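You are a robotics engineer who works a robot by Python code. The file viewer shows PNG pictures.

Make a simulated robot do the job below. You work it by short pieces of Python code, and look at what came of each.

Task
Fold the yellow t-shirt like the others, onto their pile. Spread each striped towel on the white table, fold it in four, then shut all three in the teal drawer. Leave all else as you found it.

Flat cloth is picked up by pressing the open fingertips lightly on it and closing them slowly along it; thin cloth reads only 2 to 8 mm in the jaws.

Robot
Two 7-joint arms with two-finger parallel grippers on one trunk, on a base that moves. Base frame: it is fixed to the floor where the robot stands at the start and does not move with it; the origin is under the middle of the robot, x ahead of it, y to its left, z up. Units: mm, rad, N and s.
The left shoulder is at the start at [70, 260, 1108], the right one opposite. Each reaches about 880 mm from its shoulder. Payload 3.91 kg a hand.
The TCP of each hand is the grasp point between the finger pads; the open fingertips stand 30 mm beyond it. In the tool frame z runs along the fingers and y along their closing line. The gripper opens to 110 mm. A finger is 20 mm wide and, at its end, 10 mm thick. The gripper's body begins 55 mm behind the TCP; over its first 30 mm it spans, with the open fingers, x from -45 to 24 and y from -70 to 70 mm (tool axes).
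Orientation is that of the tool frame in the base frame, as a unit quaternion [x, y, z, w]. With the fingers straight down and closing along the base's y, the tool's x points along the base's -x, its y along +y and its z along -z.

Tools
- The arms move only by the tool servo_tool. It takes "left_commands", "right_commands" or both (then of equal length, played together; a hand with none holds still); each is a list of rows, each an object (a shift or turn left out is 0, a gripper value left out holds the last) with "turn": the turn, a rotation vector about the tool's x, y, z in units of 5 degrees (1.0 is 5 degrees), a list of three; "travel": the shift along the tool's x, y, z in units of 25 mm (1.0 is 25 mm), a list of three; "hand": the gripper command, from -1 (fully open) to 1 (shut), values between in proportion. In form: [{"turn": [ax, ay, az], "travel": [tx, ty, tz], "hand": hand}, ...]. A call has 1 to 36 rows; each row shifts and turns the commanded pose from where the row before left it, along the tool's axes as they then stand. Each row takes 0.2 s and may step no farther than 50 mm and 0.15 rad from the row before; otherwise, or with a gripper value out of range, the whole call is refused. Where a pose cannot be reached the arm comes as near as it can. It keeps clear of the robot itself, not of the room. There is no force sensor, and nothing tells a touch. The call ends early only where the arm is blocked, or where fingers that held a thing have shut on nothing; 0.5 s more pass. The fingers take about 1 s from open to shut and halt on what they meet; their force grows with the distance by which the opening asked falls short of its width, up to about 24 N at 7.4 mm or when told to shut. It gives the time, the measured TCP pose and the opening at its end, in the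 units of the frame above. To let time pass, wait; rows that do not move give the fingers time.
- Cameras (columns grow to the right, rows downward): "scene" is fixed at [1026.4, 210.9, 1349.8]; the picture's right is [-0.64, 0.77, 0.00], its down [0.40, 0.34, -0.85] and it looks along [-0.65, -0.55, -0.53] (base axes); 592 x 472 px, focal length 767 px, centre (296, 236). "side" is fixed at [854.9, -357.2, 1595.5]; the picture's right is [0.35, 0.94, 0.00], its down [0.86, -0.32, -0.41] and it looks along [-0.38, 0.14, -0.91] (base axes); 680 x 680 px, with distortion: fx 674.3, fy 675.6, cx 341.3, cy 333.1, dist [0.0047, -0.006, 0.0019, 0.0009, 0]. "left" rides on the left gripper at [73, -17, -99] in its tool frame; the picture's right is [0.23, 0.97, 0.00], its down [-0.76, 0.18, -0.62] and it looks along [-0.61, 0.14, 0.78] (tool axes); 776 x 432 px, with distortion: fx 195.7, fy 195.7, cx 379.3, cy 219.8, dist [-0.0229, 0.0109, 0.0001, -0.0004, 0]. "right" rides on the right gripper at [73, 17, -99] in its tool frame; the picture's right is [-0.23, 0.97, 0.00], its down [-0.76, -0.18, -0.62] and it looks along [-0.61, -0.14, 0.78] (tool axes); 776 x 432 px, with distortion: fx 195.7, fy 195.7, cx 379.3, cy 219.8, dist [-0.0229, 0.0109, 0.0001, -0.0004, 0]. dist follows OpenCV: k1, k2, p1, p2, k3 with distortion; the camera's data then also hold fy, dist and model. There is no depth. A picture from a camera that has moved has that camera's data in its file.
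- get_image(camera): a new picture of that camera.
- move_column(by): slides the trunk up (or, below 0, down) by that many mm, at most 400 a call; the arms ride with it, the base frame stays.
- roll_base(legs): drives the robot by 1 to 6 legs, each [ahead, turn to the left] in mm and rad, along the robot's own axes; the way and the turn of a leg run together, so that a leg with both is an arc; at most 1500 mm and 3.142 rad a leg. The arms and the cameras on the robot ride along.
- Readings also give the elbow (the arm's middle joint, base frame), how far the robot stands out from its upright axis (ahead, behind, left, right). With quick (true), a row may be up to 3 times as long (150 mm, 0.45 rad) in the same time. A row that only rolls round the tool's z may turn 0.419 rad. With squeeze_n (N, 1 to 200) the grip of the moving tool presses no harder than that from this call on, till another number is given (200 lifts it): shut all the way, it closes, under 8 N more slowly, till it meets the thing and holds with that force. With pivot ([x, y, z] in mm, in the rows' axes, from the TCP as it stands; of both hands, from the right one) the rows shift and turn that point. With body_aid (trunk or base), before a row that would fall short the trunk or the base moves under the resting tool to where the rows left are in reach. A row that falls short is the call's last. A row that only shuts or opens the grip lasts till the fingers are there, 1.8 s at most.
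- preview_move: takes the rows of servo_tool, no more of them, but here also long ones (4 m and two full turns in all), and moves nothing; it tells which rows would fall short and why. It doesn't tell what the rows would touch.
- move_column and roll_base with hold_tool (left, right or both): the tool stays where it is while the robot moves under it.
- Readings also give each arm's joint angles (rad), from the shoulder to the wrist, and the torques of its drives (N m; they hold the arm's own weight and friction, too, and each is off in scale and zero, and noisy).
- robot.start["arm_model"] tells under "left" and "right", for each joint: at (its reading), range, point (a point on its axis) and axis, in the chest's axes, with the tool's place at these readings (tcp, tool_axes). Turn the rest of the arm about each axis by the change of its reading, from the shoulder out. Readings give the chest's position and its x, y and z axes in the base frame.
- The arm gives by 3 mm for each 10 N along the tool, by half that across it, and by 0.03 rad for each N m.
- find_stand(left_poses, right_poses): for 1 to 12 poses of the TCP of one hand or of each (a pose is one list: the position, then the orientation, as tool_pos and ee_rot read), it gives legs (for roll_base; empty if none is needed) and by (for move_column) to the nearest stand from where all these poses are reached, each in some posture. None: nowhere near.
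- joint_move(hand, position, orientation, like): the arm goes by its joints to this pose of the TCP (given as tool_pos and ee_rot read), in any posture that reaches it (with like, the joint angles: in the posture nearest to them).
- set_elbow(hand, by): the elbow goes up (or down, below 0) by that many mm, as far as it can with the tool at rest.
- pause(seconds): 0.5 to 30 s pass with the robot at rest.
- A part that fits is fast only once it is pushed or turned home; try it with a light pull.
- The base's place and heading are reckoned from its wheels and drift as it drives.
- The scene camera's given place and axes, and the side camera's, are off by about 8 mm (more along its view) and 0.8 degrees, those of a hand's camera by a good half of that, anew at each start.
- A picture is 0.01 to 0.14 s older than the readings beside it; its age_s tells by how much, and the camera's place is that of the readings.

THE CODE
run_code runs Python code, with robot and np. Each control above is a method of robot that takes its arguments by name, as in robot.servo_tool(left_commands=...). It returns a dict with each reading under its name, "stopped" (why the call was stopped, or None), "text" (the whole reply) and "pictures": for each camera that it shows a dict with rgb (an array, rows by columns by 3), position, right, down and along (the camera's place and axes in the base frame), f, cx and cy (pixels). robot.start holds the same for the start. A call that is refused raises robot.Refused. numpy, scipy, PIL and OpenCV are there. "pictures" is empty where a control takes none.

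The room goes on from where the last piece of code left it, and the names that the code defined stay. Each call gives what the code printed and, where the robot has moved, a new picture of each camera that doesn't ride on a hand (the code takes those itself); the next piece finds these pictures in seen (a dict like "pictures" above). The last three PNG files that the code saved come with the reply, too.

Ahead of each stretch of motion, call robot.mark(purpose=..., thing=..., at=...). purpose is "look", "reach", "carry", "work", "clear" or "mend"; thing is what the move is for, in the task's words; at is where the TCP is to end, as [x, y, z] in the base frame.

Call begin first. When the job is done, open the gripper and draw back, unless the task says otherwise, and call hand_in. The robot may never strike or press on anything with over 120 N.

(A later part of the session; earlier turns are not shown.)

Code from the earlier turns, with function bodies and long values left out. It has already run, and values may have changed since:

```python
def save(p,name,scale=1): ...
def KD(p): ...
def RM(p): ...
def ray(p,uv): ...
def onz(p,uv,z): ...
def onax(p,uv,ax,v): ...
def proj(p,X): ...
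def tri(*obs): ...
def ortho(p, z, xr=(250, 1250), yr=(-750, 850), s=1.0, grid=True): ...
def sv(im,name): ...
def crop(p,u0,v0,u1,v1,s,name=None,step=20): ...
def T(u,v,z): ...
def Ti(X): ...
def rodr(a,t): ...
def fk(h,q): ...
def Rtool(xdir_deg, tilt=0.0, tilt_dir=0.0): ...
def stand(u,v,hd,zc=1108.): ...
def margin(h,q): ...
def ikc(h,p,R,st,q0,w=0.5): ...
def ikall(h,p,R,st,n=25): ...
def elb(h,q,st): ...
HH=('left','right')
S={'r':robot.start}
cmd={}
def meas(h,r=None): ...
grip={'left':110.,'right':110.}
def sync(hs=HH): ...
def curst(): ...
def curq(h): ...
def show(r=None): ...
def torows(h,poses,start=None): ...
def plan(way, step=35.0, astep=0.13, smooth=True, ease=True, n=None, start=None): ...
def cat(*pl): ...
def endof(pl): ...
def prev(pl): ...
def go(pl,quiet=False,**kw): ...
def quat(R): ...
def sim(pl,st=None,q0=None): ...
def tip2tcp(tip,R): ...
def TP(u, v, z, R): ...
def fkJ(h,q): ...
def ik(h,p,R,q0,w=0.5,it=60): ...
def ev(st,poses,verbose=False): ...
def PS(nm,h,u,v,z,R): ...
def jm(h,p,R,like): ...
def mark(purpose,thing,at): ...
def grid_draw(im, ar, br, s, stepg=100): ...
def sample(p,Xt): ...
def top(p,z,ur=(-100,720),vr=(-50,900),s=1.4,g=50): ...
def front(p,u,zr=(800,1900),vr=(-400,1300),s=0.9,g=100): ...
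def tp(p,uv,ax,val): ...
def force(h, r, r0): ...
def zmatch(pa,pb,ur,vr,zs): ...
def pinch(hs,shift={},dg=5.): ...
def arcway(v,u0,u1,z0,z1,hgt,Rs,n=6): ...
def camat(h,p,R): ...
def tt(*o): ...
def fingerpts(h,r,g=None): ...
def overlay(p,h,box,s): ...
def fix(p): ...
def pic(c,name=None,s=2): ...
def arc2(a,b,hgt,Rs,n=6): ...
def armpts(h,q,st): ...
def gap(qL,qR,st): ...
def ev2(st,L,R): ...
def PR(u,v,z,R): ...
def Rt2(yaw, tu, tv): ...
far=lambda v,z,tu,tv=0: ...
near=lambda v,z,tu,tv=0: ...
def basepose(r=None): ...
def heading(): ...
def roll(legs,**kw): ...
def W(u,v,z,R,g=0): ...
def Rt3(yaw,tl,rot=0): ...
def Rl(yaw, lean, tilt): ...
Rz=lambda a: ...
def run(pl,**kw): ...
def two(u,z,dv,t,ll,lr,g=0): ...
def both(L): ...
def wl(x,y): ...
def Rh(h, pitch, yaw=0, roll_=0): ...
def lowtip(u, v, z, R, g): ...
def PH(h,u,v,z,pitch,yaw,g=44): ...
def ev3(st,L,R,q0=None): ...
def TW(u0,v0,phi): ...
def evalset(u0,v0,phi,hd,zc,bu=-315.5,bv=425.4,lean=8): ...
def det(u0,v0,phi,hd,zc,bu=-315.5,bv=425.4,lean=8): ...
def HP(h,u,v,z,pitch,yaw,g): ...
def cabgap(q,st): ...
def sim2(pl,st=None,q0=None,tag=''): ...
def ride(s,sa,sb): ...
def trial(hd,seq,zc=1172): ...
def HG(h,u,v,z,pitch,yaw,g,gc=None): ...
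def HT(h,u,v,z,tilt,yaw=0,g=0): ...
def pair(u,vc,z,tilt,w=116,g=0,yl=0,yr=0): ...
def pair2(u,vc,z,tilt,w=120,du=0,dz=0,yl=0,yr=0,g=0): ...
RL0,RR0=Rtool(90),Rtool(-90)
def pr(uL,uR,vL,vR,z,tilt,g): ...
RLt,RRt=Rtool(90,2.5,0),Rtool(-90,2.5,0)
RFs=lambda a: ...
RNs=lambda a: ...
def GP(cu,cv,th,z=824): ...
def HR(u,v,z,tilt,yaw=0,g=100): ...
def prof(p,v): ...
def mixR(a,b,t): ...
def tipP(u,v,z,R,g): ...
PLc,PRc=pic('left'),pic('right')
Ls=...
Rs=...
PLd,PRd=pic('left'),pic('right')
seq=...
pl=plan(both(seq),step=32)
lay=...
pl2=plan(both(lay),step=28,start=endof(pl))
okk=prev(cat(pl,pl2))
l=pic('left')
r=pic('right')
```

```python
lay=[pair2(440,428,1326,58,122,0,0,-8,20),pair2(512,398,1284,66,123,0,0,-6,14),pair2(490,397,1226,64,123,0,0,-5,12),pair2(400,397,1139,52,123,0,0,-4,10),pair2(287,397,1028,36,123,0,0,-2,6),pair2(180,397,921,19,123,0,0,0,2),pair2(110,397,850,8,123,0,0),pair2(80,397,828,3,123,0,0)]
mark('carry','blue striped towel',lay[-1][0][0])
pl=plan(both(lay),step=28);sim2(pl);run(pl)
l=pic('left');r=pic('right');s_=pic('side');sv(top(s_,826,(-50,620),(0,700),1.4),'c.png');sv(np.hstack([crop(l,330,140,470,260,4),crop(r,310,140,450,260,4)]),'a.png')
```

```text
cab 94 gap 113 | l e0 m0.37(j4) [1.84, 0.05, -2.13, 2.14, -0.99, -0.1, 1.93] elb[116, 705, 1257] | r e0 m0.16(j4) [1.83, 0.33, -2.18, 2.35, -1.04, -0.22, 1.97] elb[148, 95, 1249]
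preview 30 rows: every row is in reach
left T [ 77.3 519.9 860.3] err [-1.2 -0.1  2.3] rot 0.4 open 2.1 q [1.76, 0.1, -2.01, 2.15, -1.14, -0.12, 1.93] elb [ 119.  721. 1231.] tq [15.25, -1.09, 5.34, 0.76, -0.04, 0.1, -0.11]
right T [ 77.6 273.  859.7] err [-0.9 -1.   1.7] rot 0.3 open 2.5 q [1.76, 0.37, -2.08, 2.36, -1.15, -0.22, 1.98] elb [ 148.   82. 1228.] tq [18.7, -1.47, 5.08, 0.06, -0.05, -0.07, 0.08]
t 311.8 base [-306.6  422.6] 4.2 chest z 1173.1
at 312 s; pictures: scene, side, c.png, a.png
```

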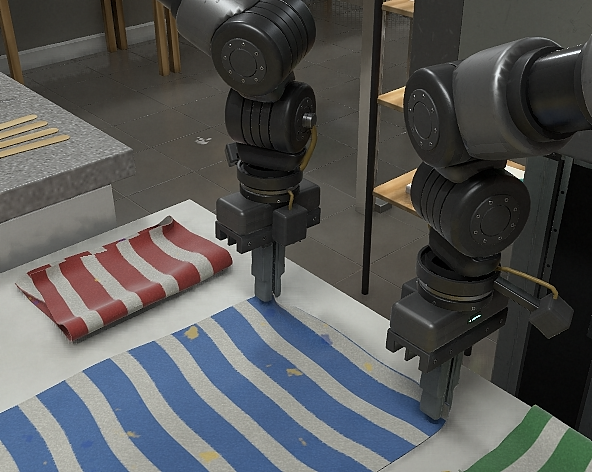

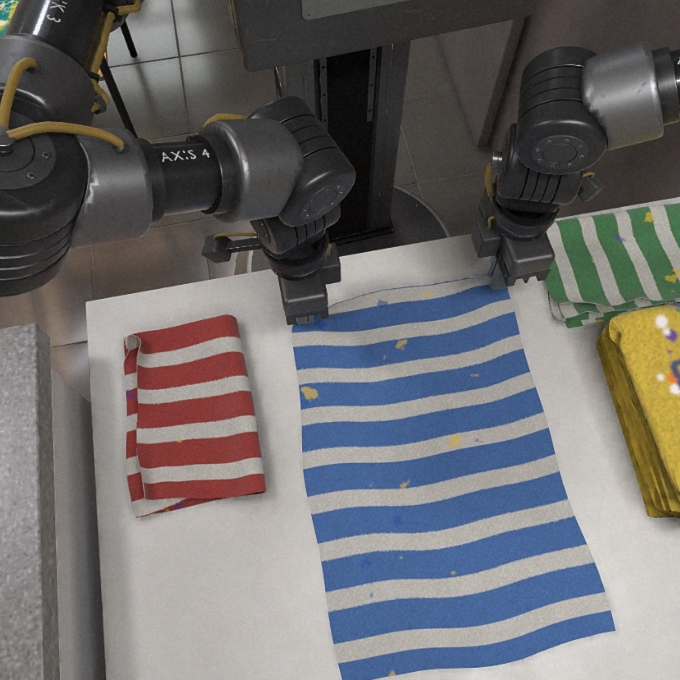

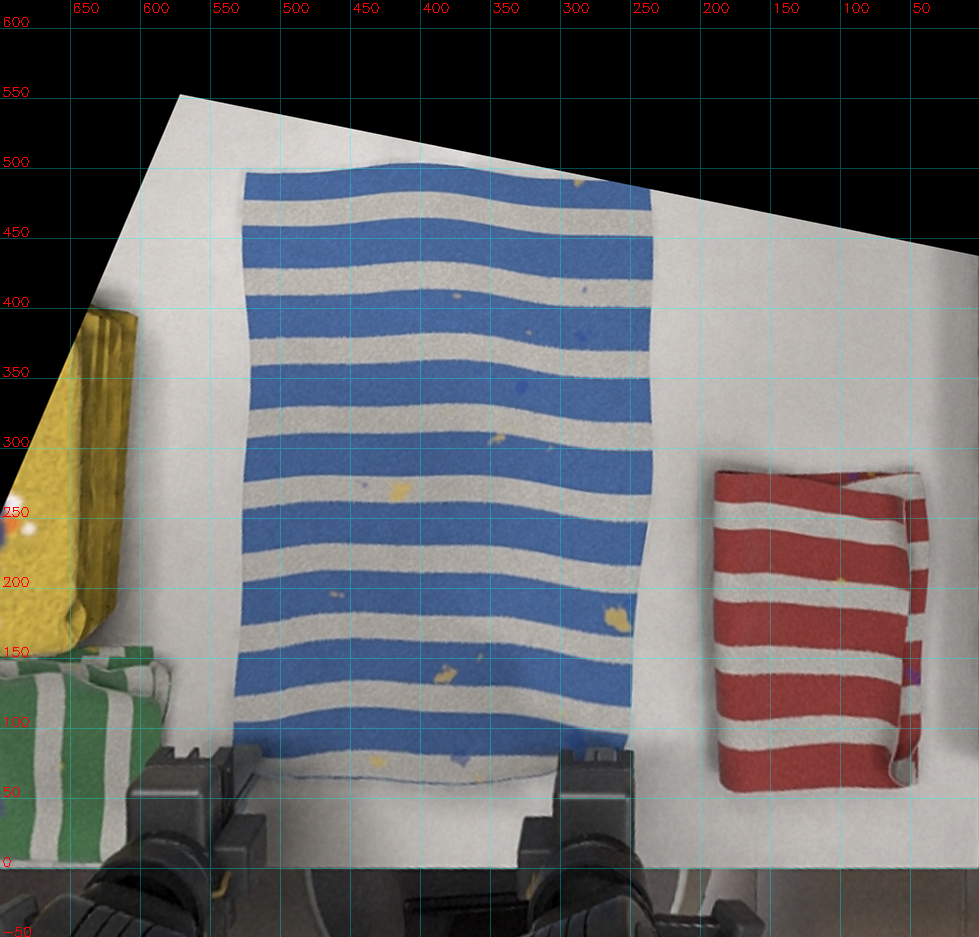

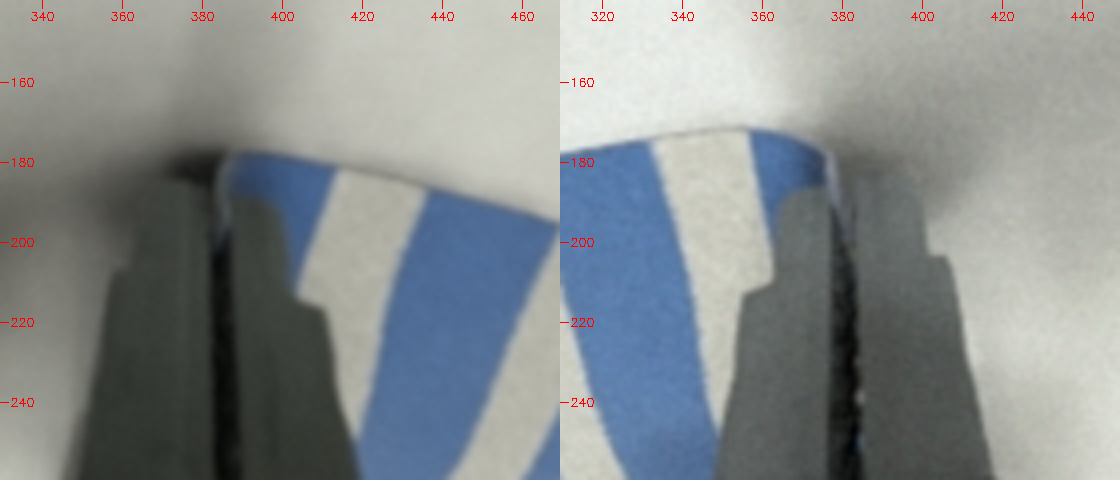

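```python
seq=[pr(79,79,520,274,827,3,12),pr(75,75,520,274,827,2,18),pr(64,64,520,274,828,0,20),pr(51,50,520,273,831,-3,24),pr(44,44,520,272,846,-6,34),pr(52,52,520,271,876,-6,42)]
mark('clear','blue striped towel',seq[-1][0][0])
pl=both(seq);sim2(pl);run(pl)
S['r']=robot.pause(seconds=0.8);show()
l=pic('left');r=pic('right');s_=pic('side');sv(np.vstack([top(l,824,(0,200),(400,640),3.5,20),top(r,824,(0,200),(160,400),3.5,20)]),'a.png');sv(top(s_,826,(-50,620),(0,700),1.4),'c.png')
```

```text
cab 168 gap 112 | l e0 m0.34(j4) [1.89, 0.12, -2.0, 2.17, -1.04, 0.15, 1.93] elb[107, 729, 1281] | r e0 m0.13(j4) [1.92, 0.4, -2.09, 2.39, -1.04, 0.06, 1.97] elb[133, 70, 1283]
preview 6 rows: every row is in reach
left T [ 54.9 520.2 906.3] err [-0.3  0.2  0.5] rot 0.2 open 41.9 q [1.83, 0.14, -1.91, 2.17, -1.15, 0.14, 1.92] elb [ 111.  738. 1259.] tq [16.66, -0.96, 6.71, -0.58, 0.0, 0.02, -0.19]
right T [ 55. 270. 907.] err [-0.1 -1.   1.2] rot 0.1 open 42.6 q [1.86, 0.43, -1.99, 2.4, -1.14, 0.07, 1.98] elb [ 136.   61. 1264.] tq [17.99, -0.37, 4.92, -0.27, 0.06, 0.0, 0.07]
t 313.7 base [-306.6  422.6] 4.2 chest z 1173.0
left T [ 54.  520.2 906.8] err [-1.2  0.2  1. ] rot 0.2 open 41.9 q [1.83, 0.14, -1.91, 2.17, -1.15, 0.14, 1.92] elb [ 111.  738. 1260.] tq [17.37, -1.37, 7.23, -0.04, 0.0, -0.02, -0.16]
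right T [ 54.4 270.  907. ] err [-0.7 -1.   1.2] rot 0.2 open 42.6 q [1.86, 0.43, -1.99, 2.4, -1.14, 0.07, 1.98] elb [ 136.   61. 1264.] tq [18.7, -1.19, 5.12, -0.41, 0.07, -0.05, 0.1]
t 314.5 base [-306.6  422.6] 4.2 chest z 1173.1
at 314 s; pictures: scene, side, a.png, c.png
```

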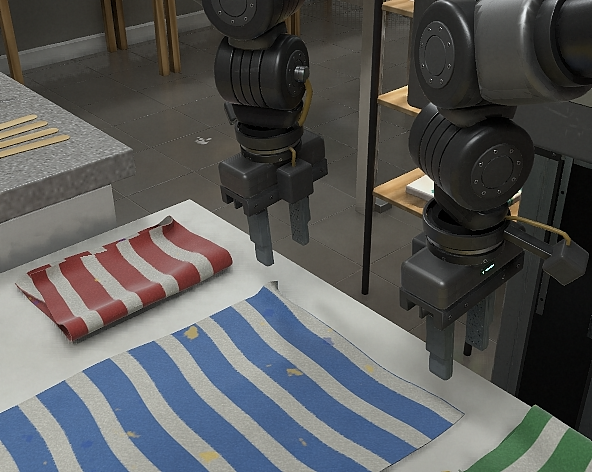

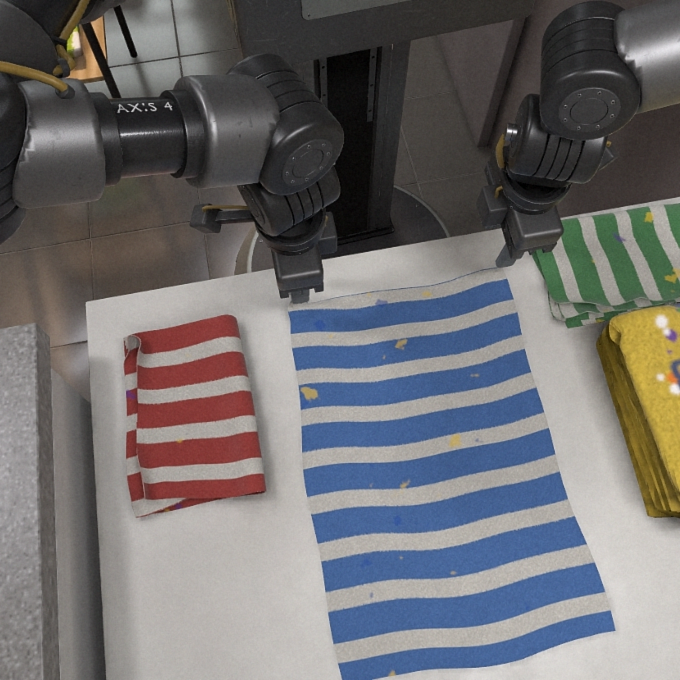

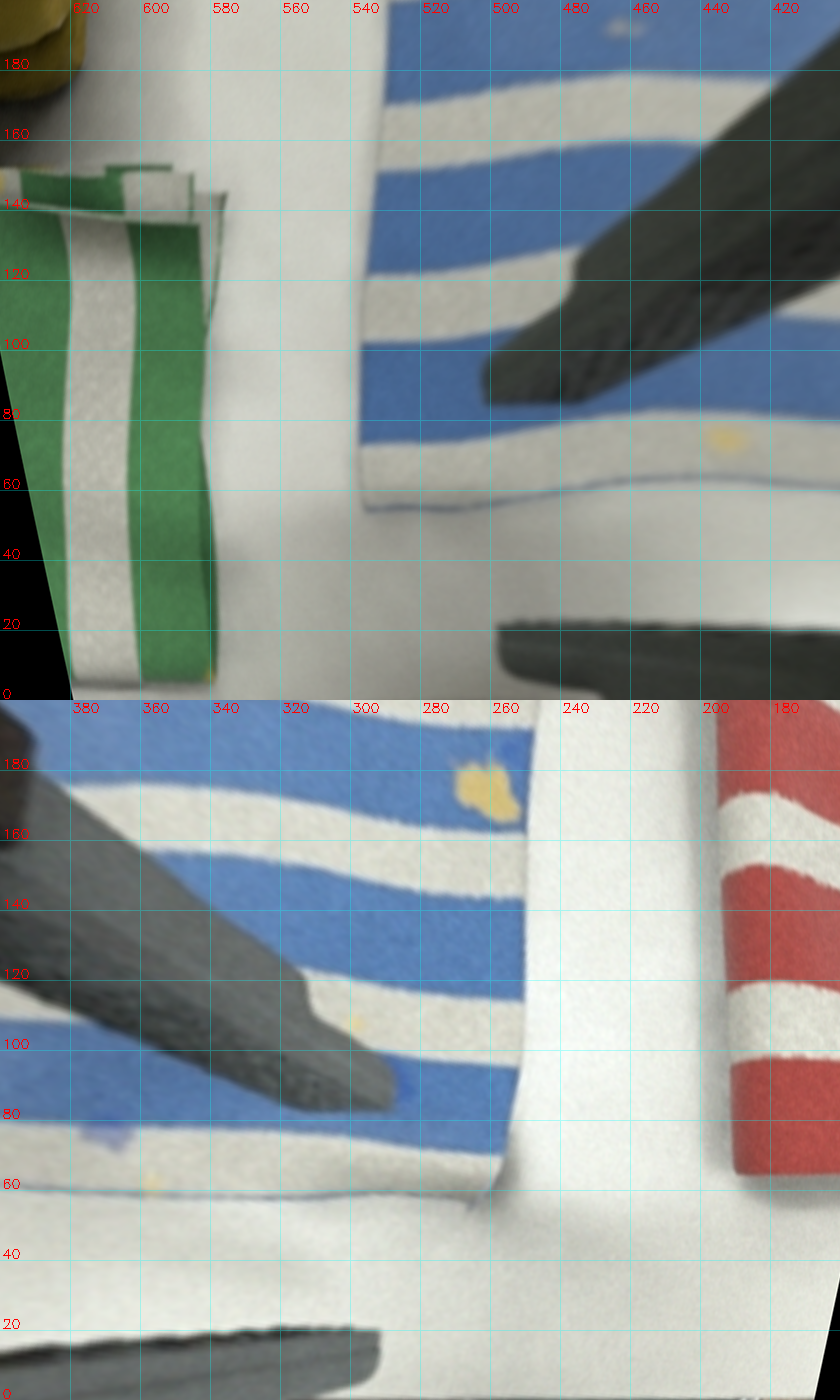

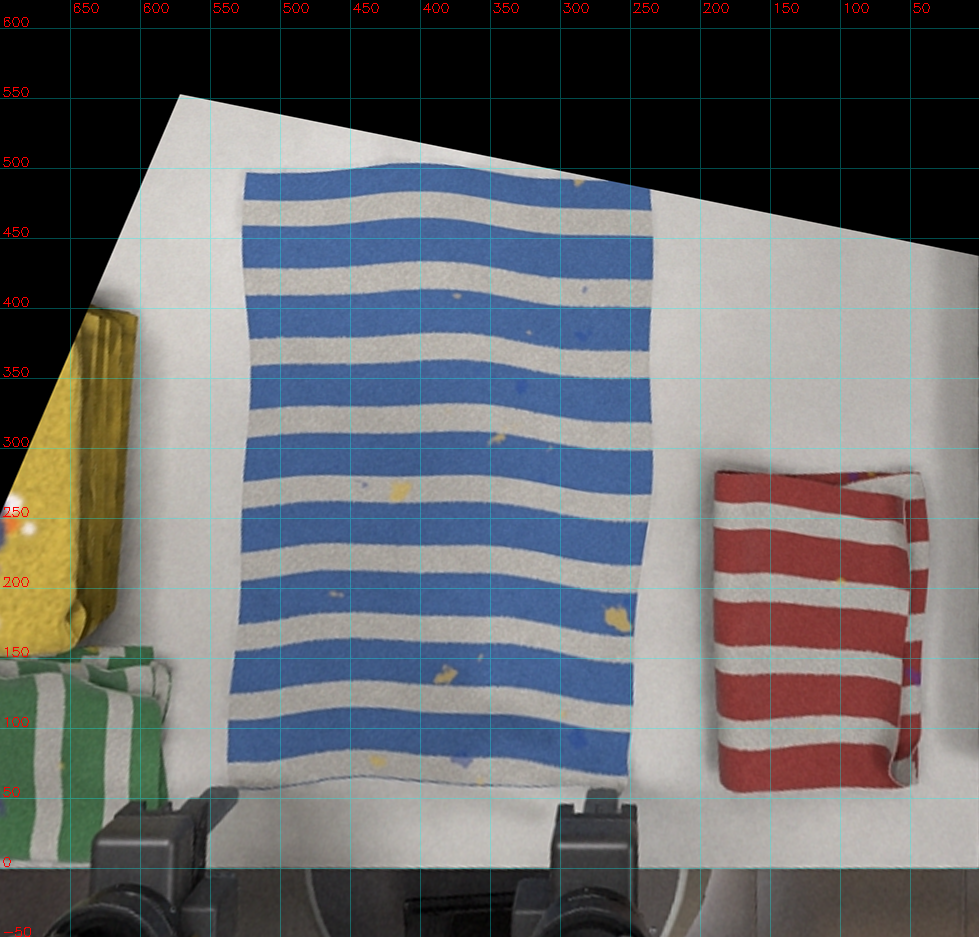

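```python
L=[W(71,520,838,RLt,42),W(71,520,819.3,RLt,42)];R_=[W(69,272,842,RRt,42),W(69,272,819.3,RRt,42)]
mark('reach','blue striped towel',L[-1][0])
pl=plan({'left':L,'right':R_},step=18);sim2(pl);run(pl)
l1=pic('left');r1=pic('right')
pl=pinch(HH,{'left':(20,0,-1.5),'right':(20,0,-1.5)},dg=4.5);go(pl)
l=pic('left');r=pic('right')
sv(np.vstack([np.hstack([crop(l1,320,130,450,240,4.5),crop(r1,320,130,450,240,4.5)]),np.hstack([crop(l,320,130,450,240,4.5),crop(r,320,130,450,240,4.5)])]),'a.png');crop(pic('scene'),200,240,520,470,3.3,'c.png')
```

```text
cab 169 gap 113 | l e0 m0.34(j4) [1.78, 0.06, -2.09, 2.15, -1.04, -0.13, 1.94] elb[119, 709, 1238] | r e0 m0.11(j4) [1.79, 0.33, -2.17, 2.37, -1.06, -0.25, 2.0] elb[150, 94, 1235]
preview 5 rows: every row is in reach
left T [ 68.8 519.9 851.2] err [-0.9 -0.1  1.9] rot 0.1 open 41.9 q [1.73, 0.09, -2.02, 2.15, -1.14, -0.14, 1.94] elb [ 121.  719. 1222.] tq [16.0, -0.88, 6.12, 0.39, 0.17, -0.18, -0.12]
right T [ 67.  270.6 851.3] err [-0.7 -1.4  2. ] rot 0.1 open 42.6 q [1.74, 0.36, -2.09, 2.38, -1.15, -0.24, 2.0] elb [ 150.   82. 1219.] tq [17.62, -0.95, 4.58, 0.72, 0.07, -0.27, 0.06]
t 315.8 base [-306.6  422.6] 4.2 chest z 1173.3
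left T [ 86.2 520.  851.1] err [-1.5  0.   3.2] rot 0.1 open 3.9 q [1.73, 0.1, -2.02, 2.09, -1.13, -0.11, 1.87] elb [ 121.  724. 1221.] tq [16.07, -1.56, 5.97, 0.13, -0.27, -0.48, -0.07]
right T [ 84.  271.4 851.4] err [-1.7 -0.6  3.5] rot 0.1 open 5.1 q [1.74, 0.38, -2.08, 2.32, -1.15, -0.21, 1.93] elb [ 148.   76. 1220.] tq [18.33, -1.23, 4.65, 0.16, -0.08, -0.39, 0.13]
t 317.9 base [-306.6  422.6] 4.2 chest z 1173.2
at 318 s; pictures: scene, side, a.png, c.png
```

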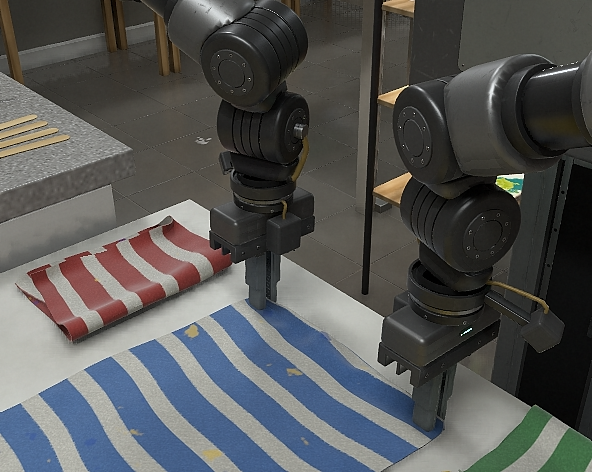

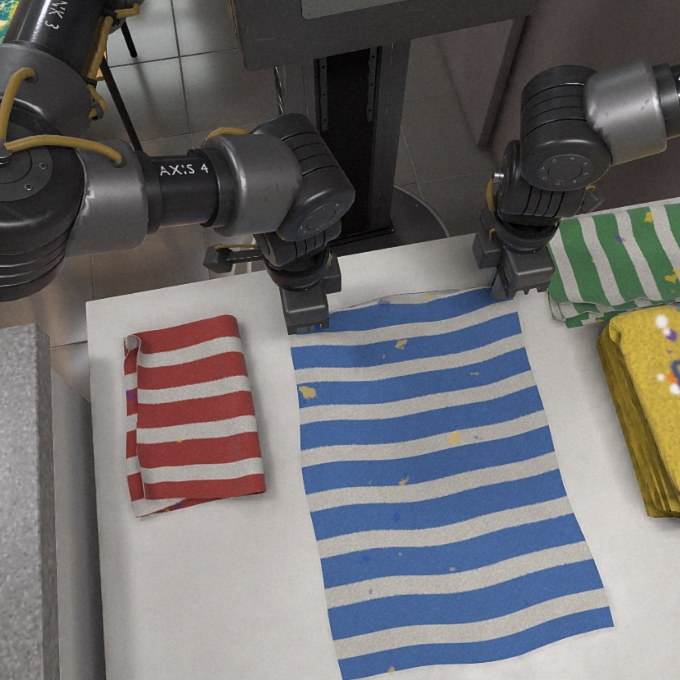

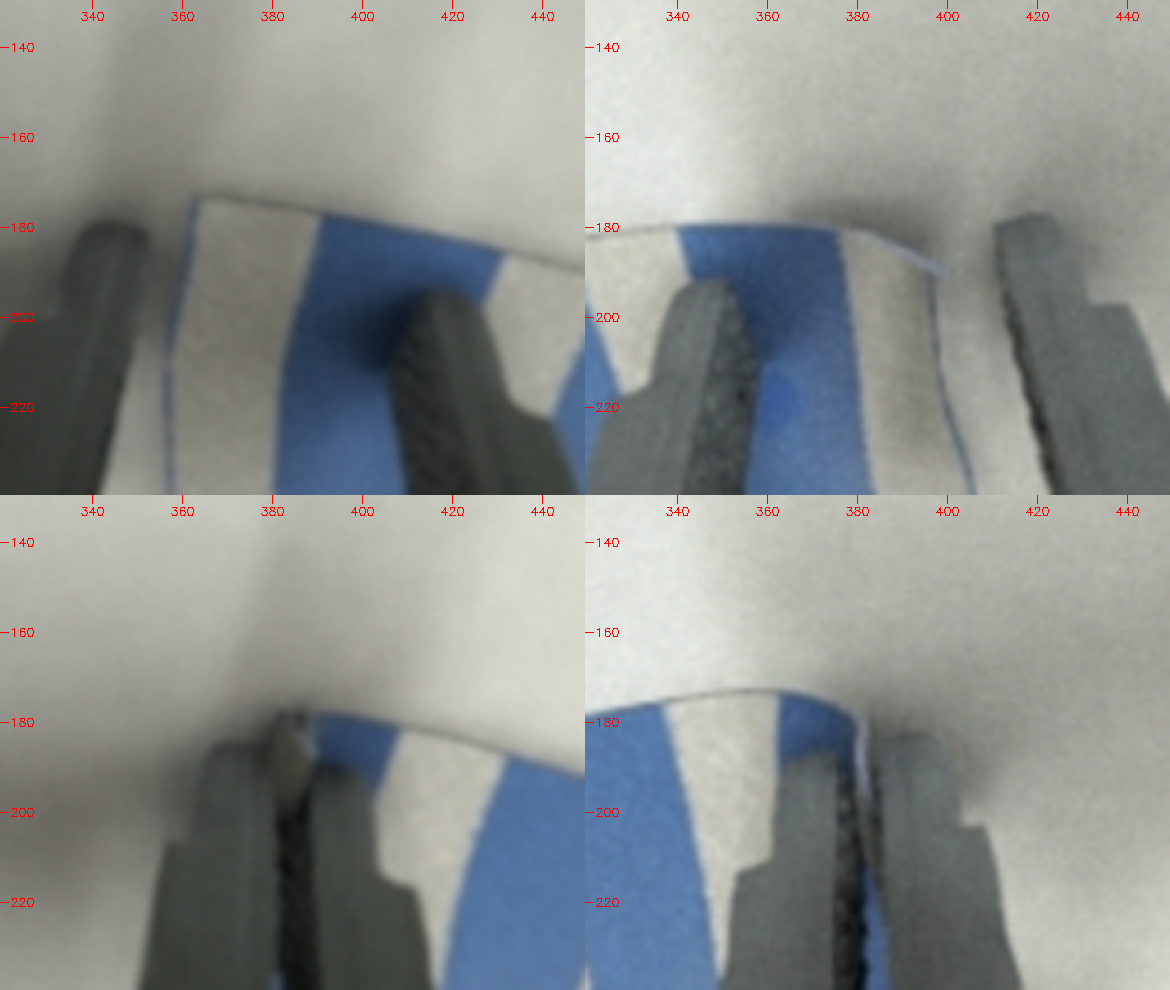

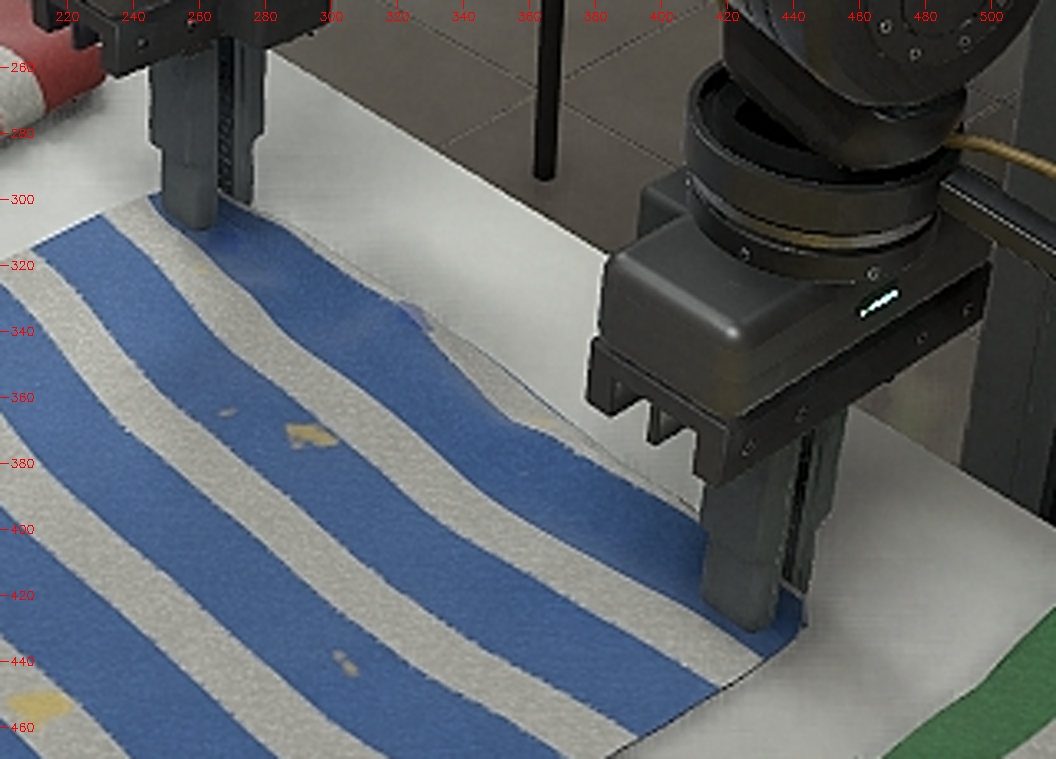

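```python
seq=[(W(86,521,850,RLt),W(85,273,850,RRt)),(W(78,524,950,RL0),W(78,276,950,RR0)),(W(70,524,1082,RL0),W(70,276,1082,RR0))]
mark('work','blue striped towel',seq[-1][0][0])
pl=plan(both(seq),step=28);sim2(pl);run(pl)
l=pic('left');r=pic('right');s_=pic('side')
sv(np.hstack([top(l,824,(50,400),(200,600),1.6,50),top(r,824,(50,400),(180,580),1.6,50)]),'a.png');sv(np.hstack([crop(l,330,140,470,260,4),crop(r,310,140,450,260,4)]),'b.png');crop(pic('scene'),200,40,540,300,3.3,'c.png')
```

```text
cab 124 gap 117 | l e0 m0.32(j4) [2.38, 0.22, -1.84, 2.13, -1.06, 0.62, 1.9] elb[6, 759, 1439] | r e0 m0.11(j4) [2.46, 0.47, -1.92, 2.34, -1.06, 0.62, 1.95] elb[20, 37, 1439]
preview 11 rows: every row is in reach
left T [  70.2  523.2 1111.8] err [ 0.2 -0.8 -0.2] rot 0.2 open 3.0 q [2.26, 0.24, -1.67, 2.13, -1.25, 0.6, 1.88] elb [  31.  766. 1410.] tq [13.79, -0.04, 6.58, -4.45, 0.0, -0.27, -0.19]
right T [  69.5  275.2 1113.2] err [-0.5 -0.8  1.2] rot 0.1 open 2.8 q [2.37, 0.5, -1.78, 2.34, -1.19, 0.63, 1.96] elb [  39.   30. 1418.] tq [15.26, -1.87, 4.54, -4.44, -0.03, -0.13, 0.02]
t 321.3 base [-306.6  422.6] 4.2 chest z 1172.2
at 322 s; pictures: scene, side, a.png, b.png, c.png
```

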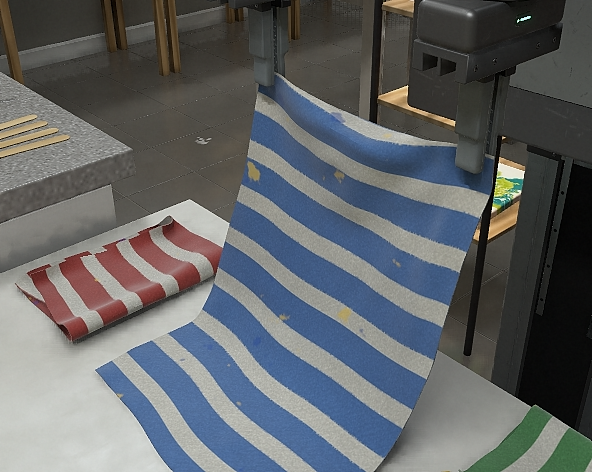

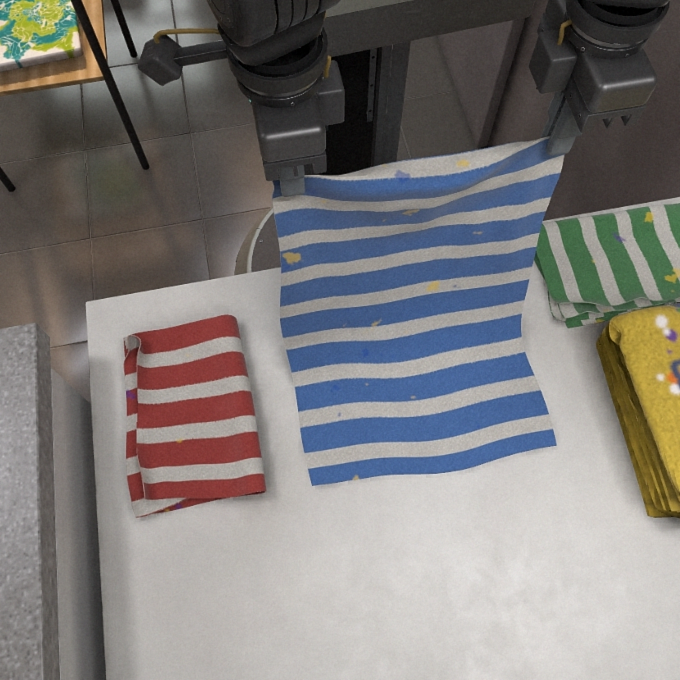

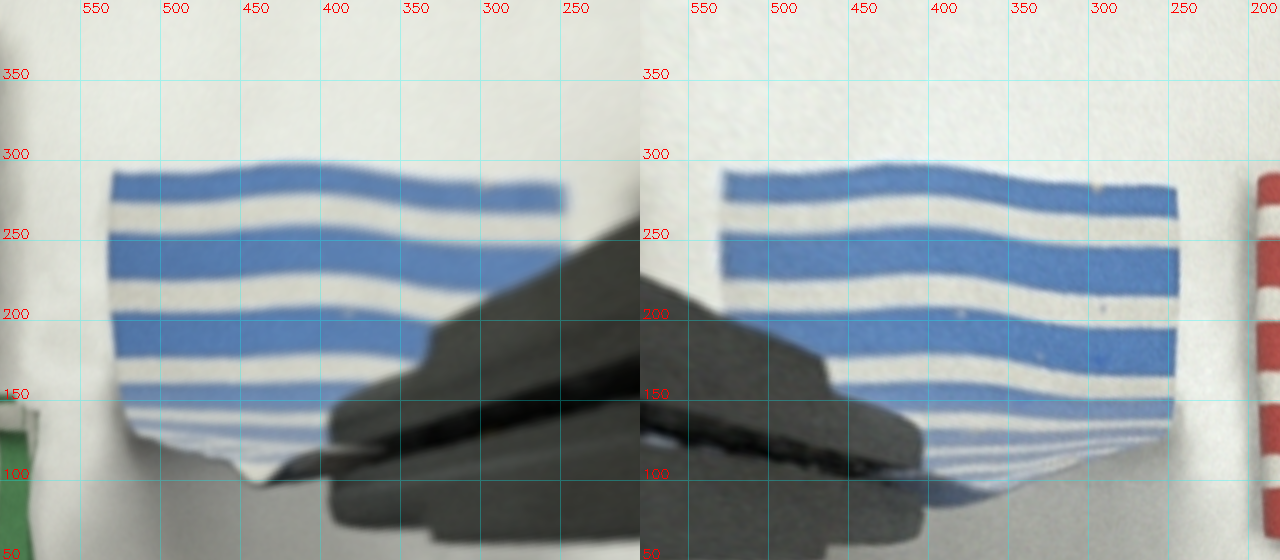

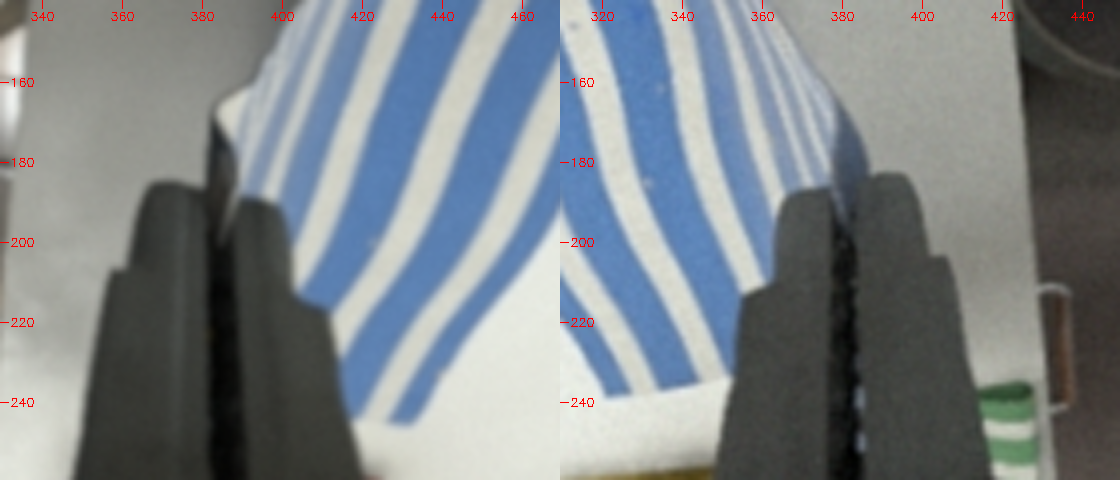

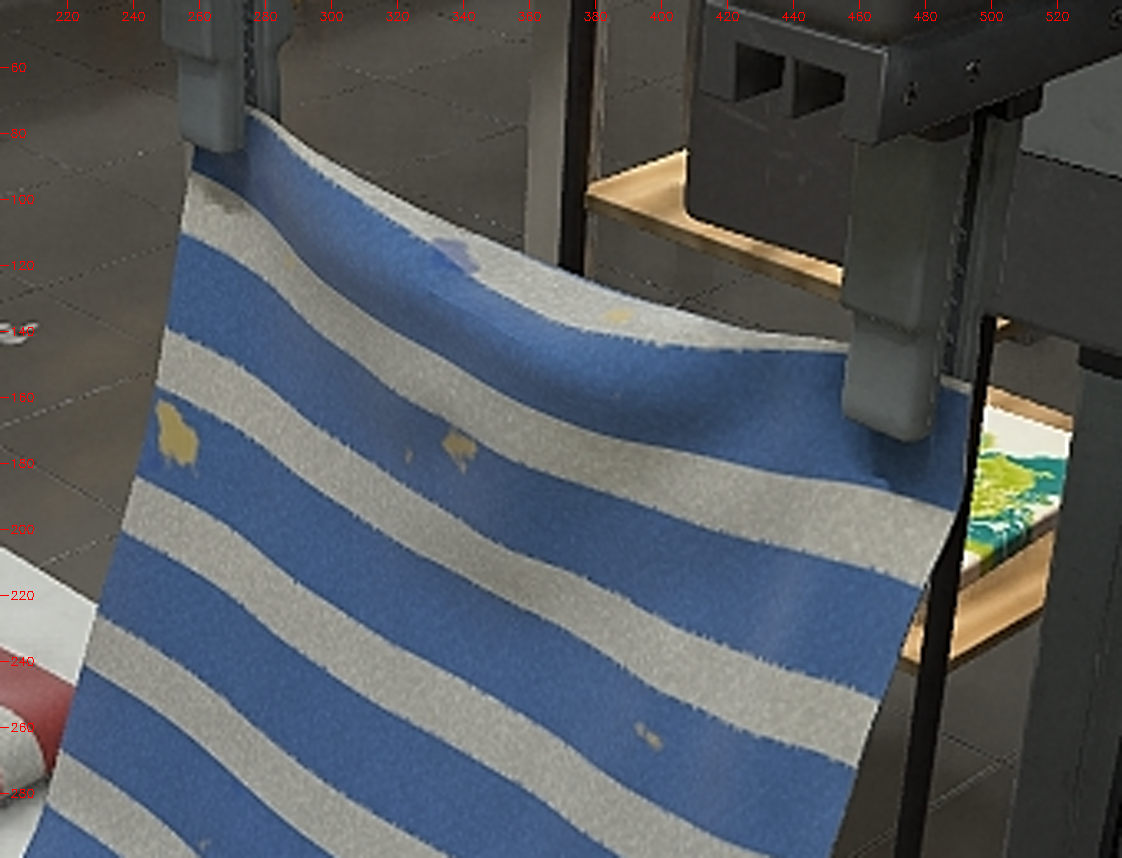

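```python
seq=[(W(80,518,1012,RL0),W(71,269,1009,RR0)),(W(87,517,992,RL0),W(78,268,989,RR0)),(W(147,515,939,RL0),W(137,266,938,RR0)),(W(212,513,875,RL0),W(201,264,874,RR0)),(W(244,513,840,RL0),W(232,263,840,RR0))]
mark('work','blue striped towel',seq[-1][0][0])
pl=plan(both(seq),step=26);sim2(pl);run(pl)
l=pic('left');r=pic('right');s_=pic('side');sc=pic('scene')
sv(np.hstack([top(l,826,(0,350),(400,600),2.6,20),top(r,826,(0,350),(180,380),2.6,20)]),'a.png');crop(sc,60,220,480,472,2.6,'b.png')
```

```text
cab 127 gap 120 | l e0 m0.35(j4) [1.8, 0.01, -2.16, 1.44, -1.01, 0.3, 1.38] elb[119, 689, 1242] | r e0 m0.09(j4) [1.83, 0.38, -2.17, 1.77, -1.04, 0.15, 1.42] elb[143, 75, 1249]
preview 14 rows: every row is in reach
left T [243.9 513.4 869.9] err [-0.1  0.4 -0.1] rot 0.3 open 3.0 q [1.76, 0.03, -2.09, 1.42, -1.09, 0.26, 1.34] elb [ 121.  695. 1231.] tq [22.41, -0.5, 7.03, -1.72, -0.01, -0.25, -0.05]
right T [231.4 262.  870.6] err [-0.6 -1.   0.6] rot 0.1 open 2.8 q [1.8, 0.4, -2.11, 1.76, -1.1, 0.13, 1.4] elb [ 143.   68. 1239.] tq [22.99, -0.67, 6.22, -0.97, -0.1, -0.28, 0.19]
t 325.0 base [-306.6  422.6] 4.2 chest z 1172.4
at 325 s; pictures: scene, side, a.png, b.png
```

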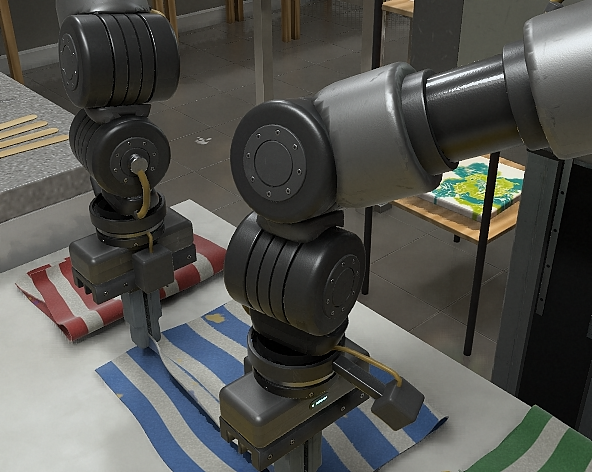

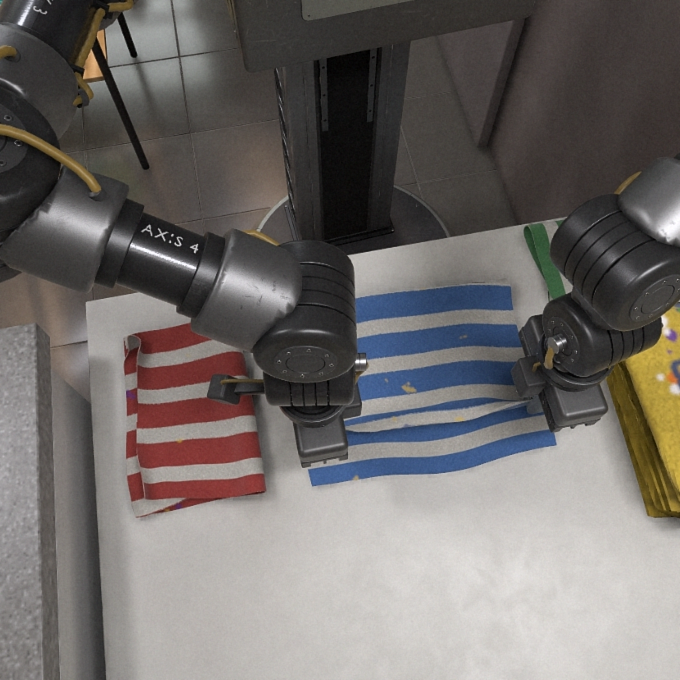

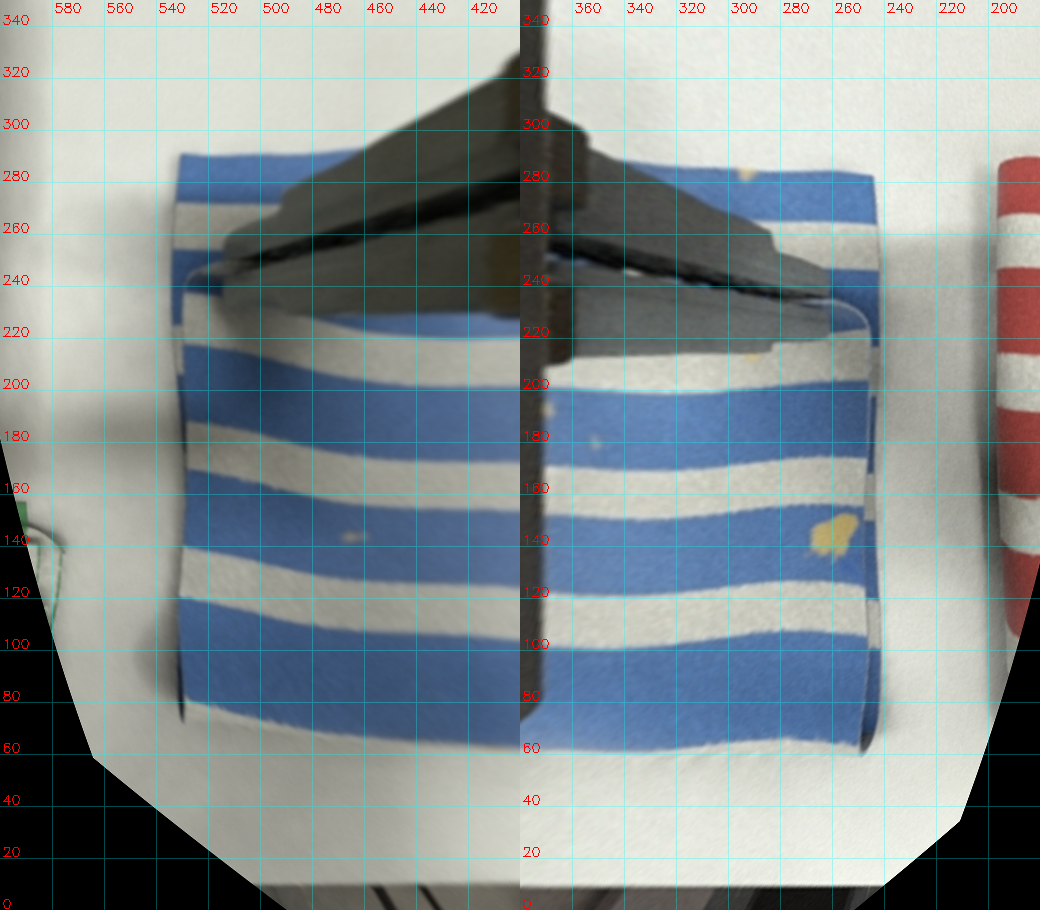

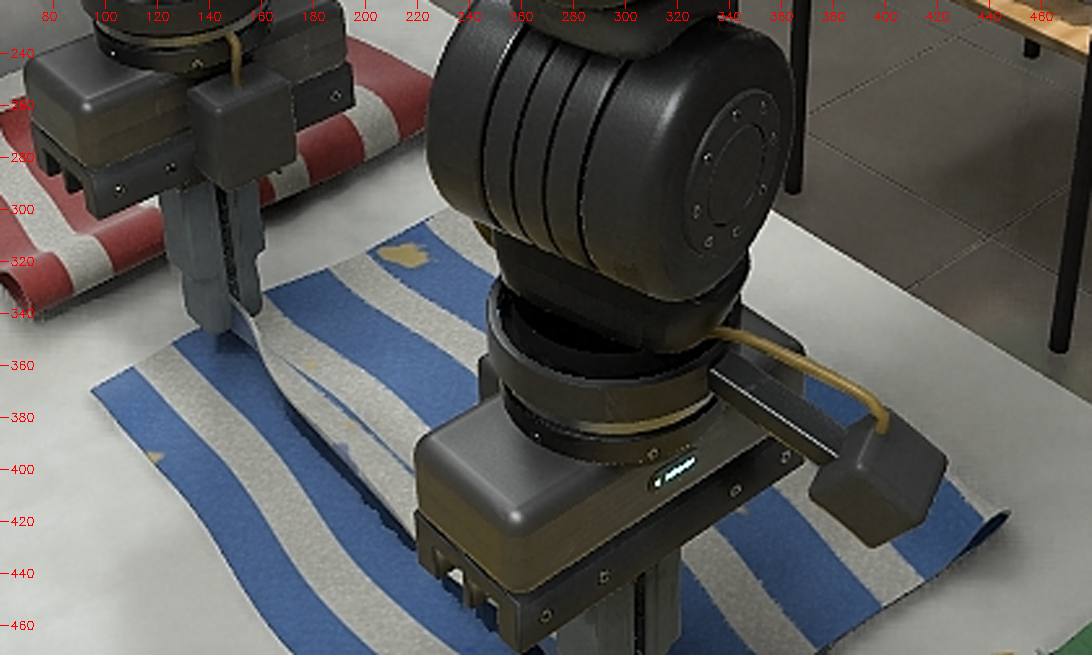

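```python
import inspect
show()
ps=pic('side');pc=pic('scene');pl_=pic('left');pr_=pic('right')
sv(top(ps,824,(-60,420),(0,850),1.6,50),'a.png')
save(pc,'b.png',1.6)
sv(np.vstack([np.asarray(pl_['rgb']),np.asarray(pr_['rgb'])]).astype(np.uint8),'c.png')
print(Ti(cmd['left'][0]),Ti(cmd['right'][0]),grip)
```

```text
left T [243.9 513.4 869.9] err [-0.1  0.4 -0.1] rot 0.3 open 3.0 q [1.76, 0.03, -2.09, 1.42, -1.09, 0.26, 1.34] elb [ 121.  695. 1231.] tq [22.41, -0.5, 7.03, -1.72, -0.01, -0.25, -0.05]
right T [231.4 262.  870.6] err [-0.6 -1.   0.6] rot 0.1 open 2.8 q [1.8, 0.4, -2.11, 1.76, -1.1, 0.13, 1.4] elb [ 143.   68. 1239.] tq [22.99, -0.67, 6.22, -0.97, -0.1, -0.28, 0.19]
t 325.0 base [-306.6  422.6] 4.2 chest z 1172.4
[244. 513. 870.] [232. 263. 870.] {'left': np.float64(0.0), 'right': np.float64(0.0)}
at 325 s; pictures: a.png, b.png, c.png
```

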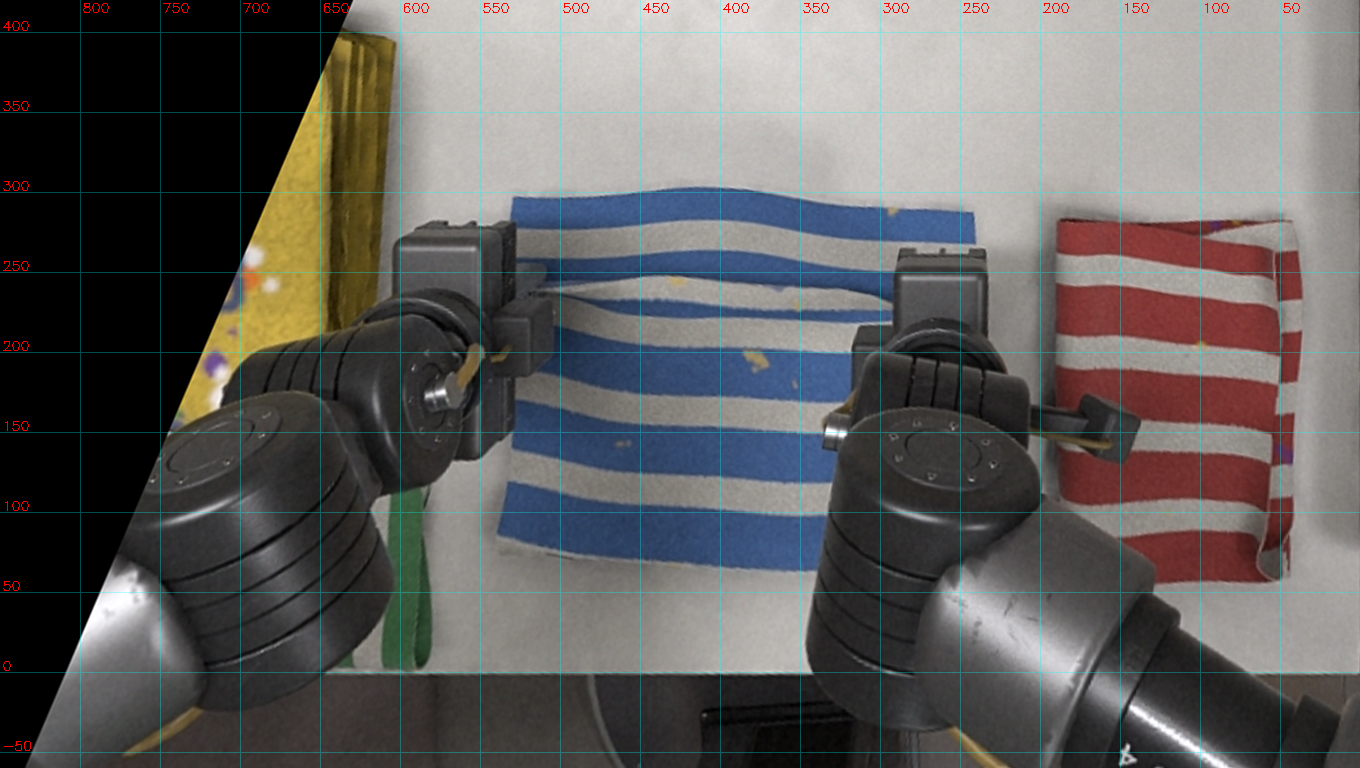

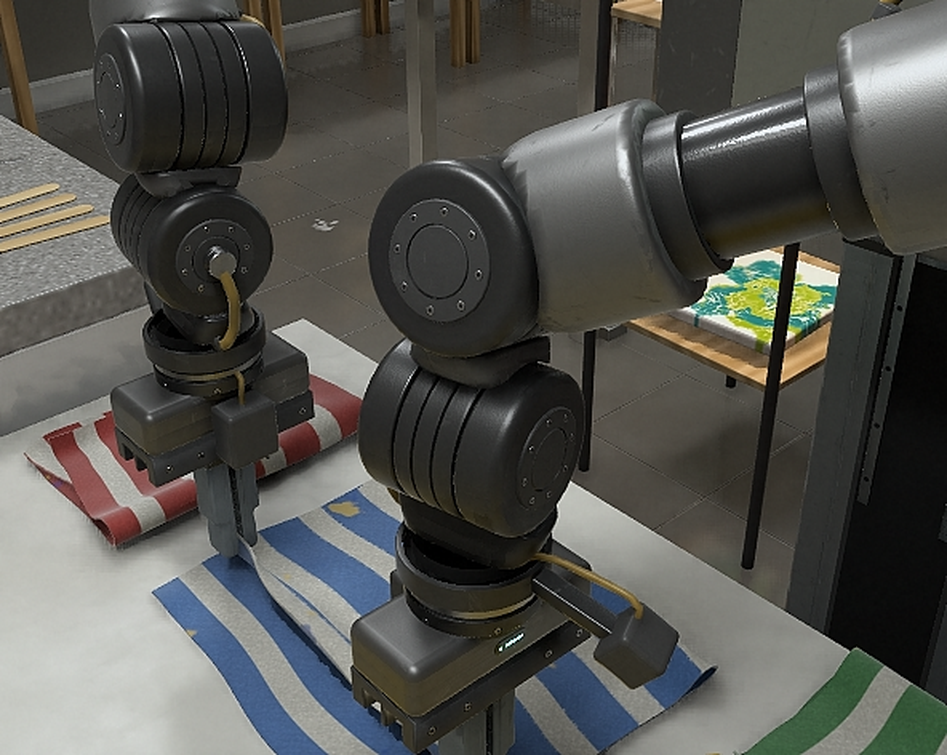

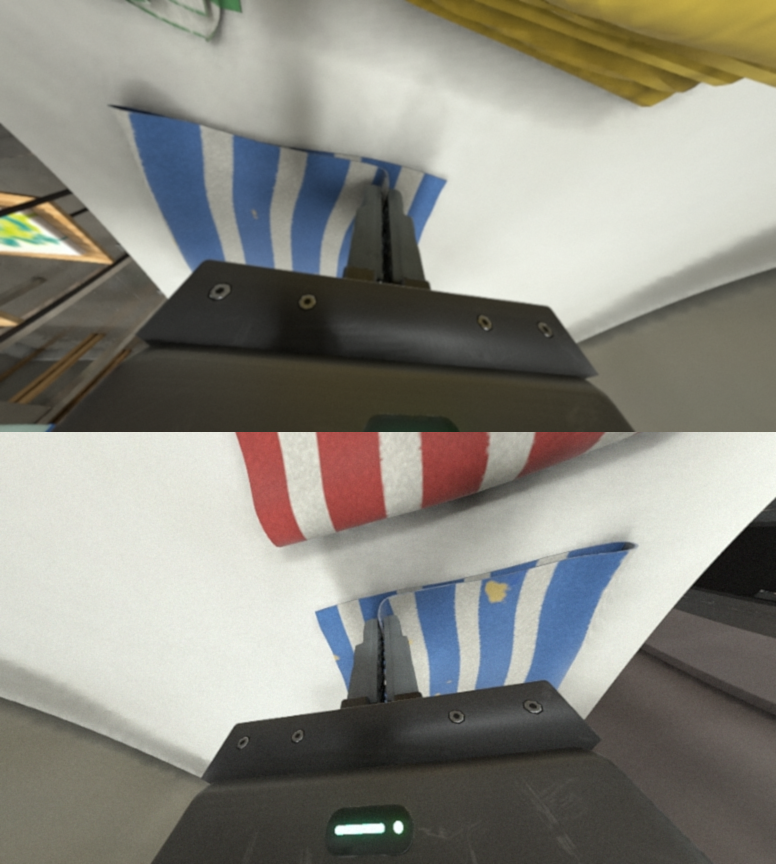

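```python
uL,uR=253,242
mark('work','blue striped towel: lay fold 1 down',TP(uL,513,834,RL0))
p1=plan(both([(W(uL,513,834,RL0,0),W(uR,263,834,RR0,0))]),step=8,ease=False)
def rows(L): return both(L)
p2=both([(W(uL+4,513,834,RL0,14),W(uR+4,263,834,RR0,14)),(W(uL+11,513,834,RL0,28),W(uR+11,263,834,RR0,28)),(W(uL+14,513,834,RL0,30),W(uR+14,263,834,RR0,30)),(W(uL+14,513,834,RL0,30),W(uR+14,263,834,RR0,30))])
run(cat(p1,p2),quiet=True)
mark('clear','blue striped towel',TP(uL+75,513,890,RL0))
p3=plan(both([(W(uL+40,513,834,RL0,30),W(uR+40,263,834,RR0,30)),(W(uL+62,513,836,RL0,30),W(uR+62,263,836,RR0,30)),(W(uL+76,513,860,RL0,32),W(uR+76,263,860,RR0,32)),(W(uL+76,513,890,RL0,36),W(uR+76,263,890,RR0,36))]),step=18)
run(p3)
ps=pic('side');pc=pic('scene');pl_=pic('left');pr_=pic('right')
sv(top(ps,824,(-60,420),(0,850),1.6,50),'a.png')
sv(np.vstack([top(pl_,824,(0,360),(150,650),1.6,50),top(pr_,824,(0,360),(150,650),1.6,50)]),'b.png')
sv(np.vstack([np.asarray(pl_['rgb']),np.asarray(pr_['rgb'])]).astype(np.uint8),'c.png')
```

```text
preview 6 rows: every row is in reach
preview 7 rows: every row is in reach
left T [329.3 513.8 920.4] err [0.3 0.8 0.4] rot 0.2 open 36.1 q [1.8, -0.15, -2.22, 0.9, -1.15, 0.59, 1.03] elb [ 116.  632. 1237.] tq [23.01, -0.33, 4.07, -4.02, -0.1, -0.04, -0.14]
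right T [317.2 262.6 921.7] err [-0.8 -0.4  1.7] rot 0.2 open 36.3 q [1.87, 0.3, -2.15, 1.38, -1.14, 0.37, 1.15] elb [ 146.  108. 1263.] tq [24.96, -1.04, 5.42, -3.12, -0.09, -0.05, 0.09]
t 329.3 base [-306.6  422.6] 4.2 chest z 1171.9
at 329 s; pictures: scene, side, a.png, b.png, c.png
```

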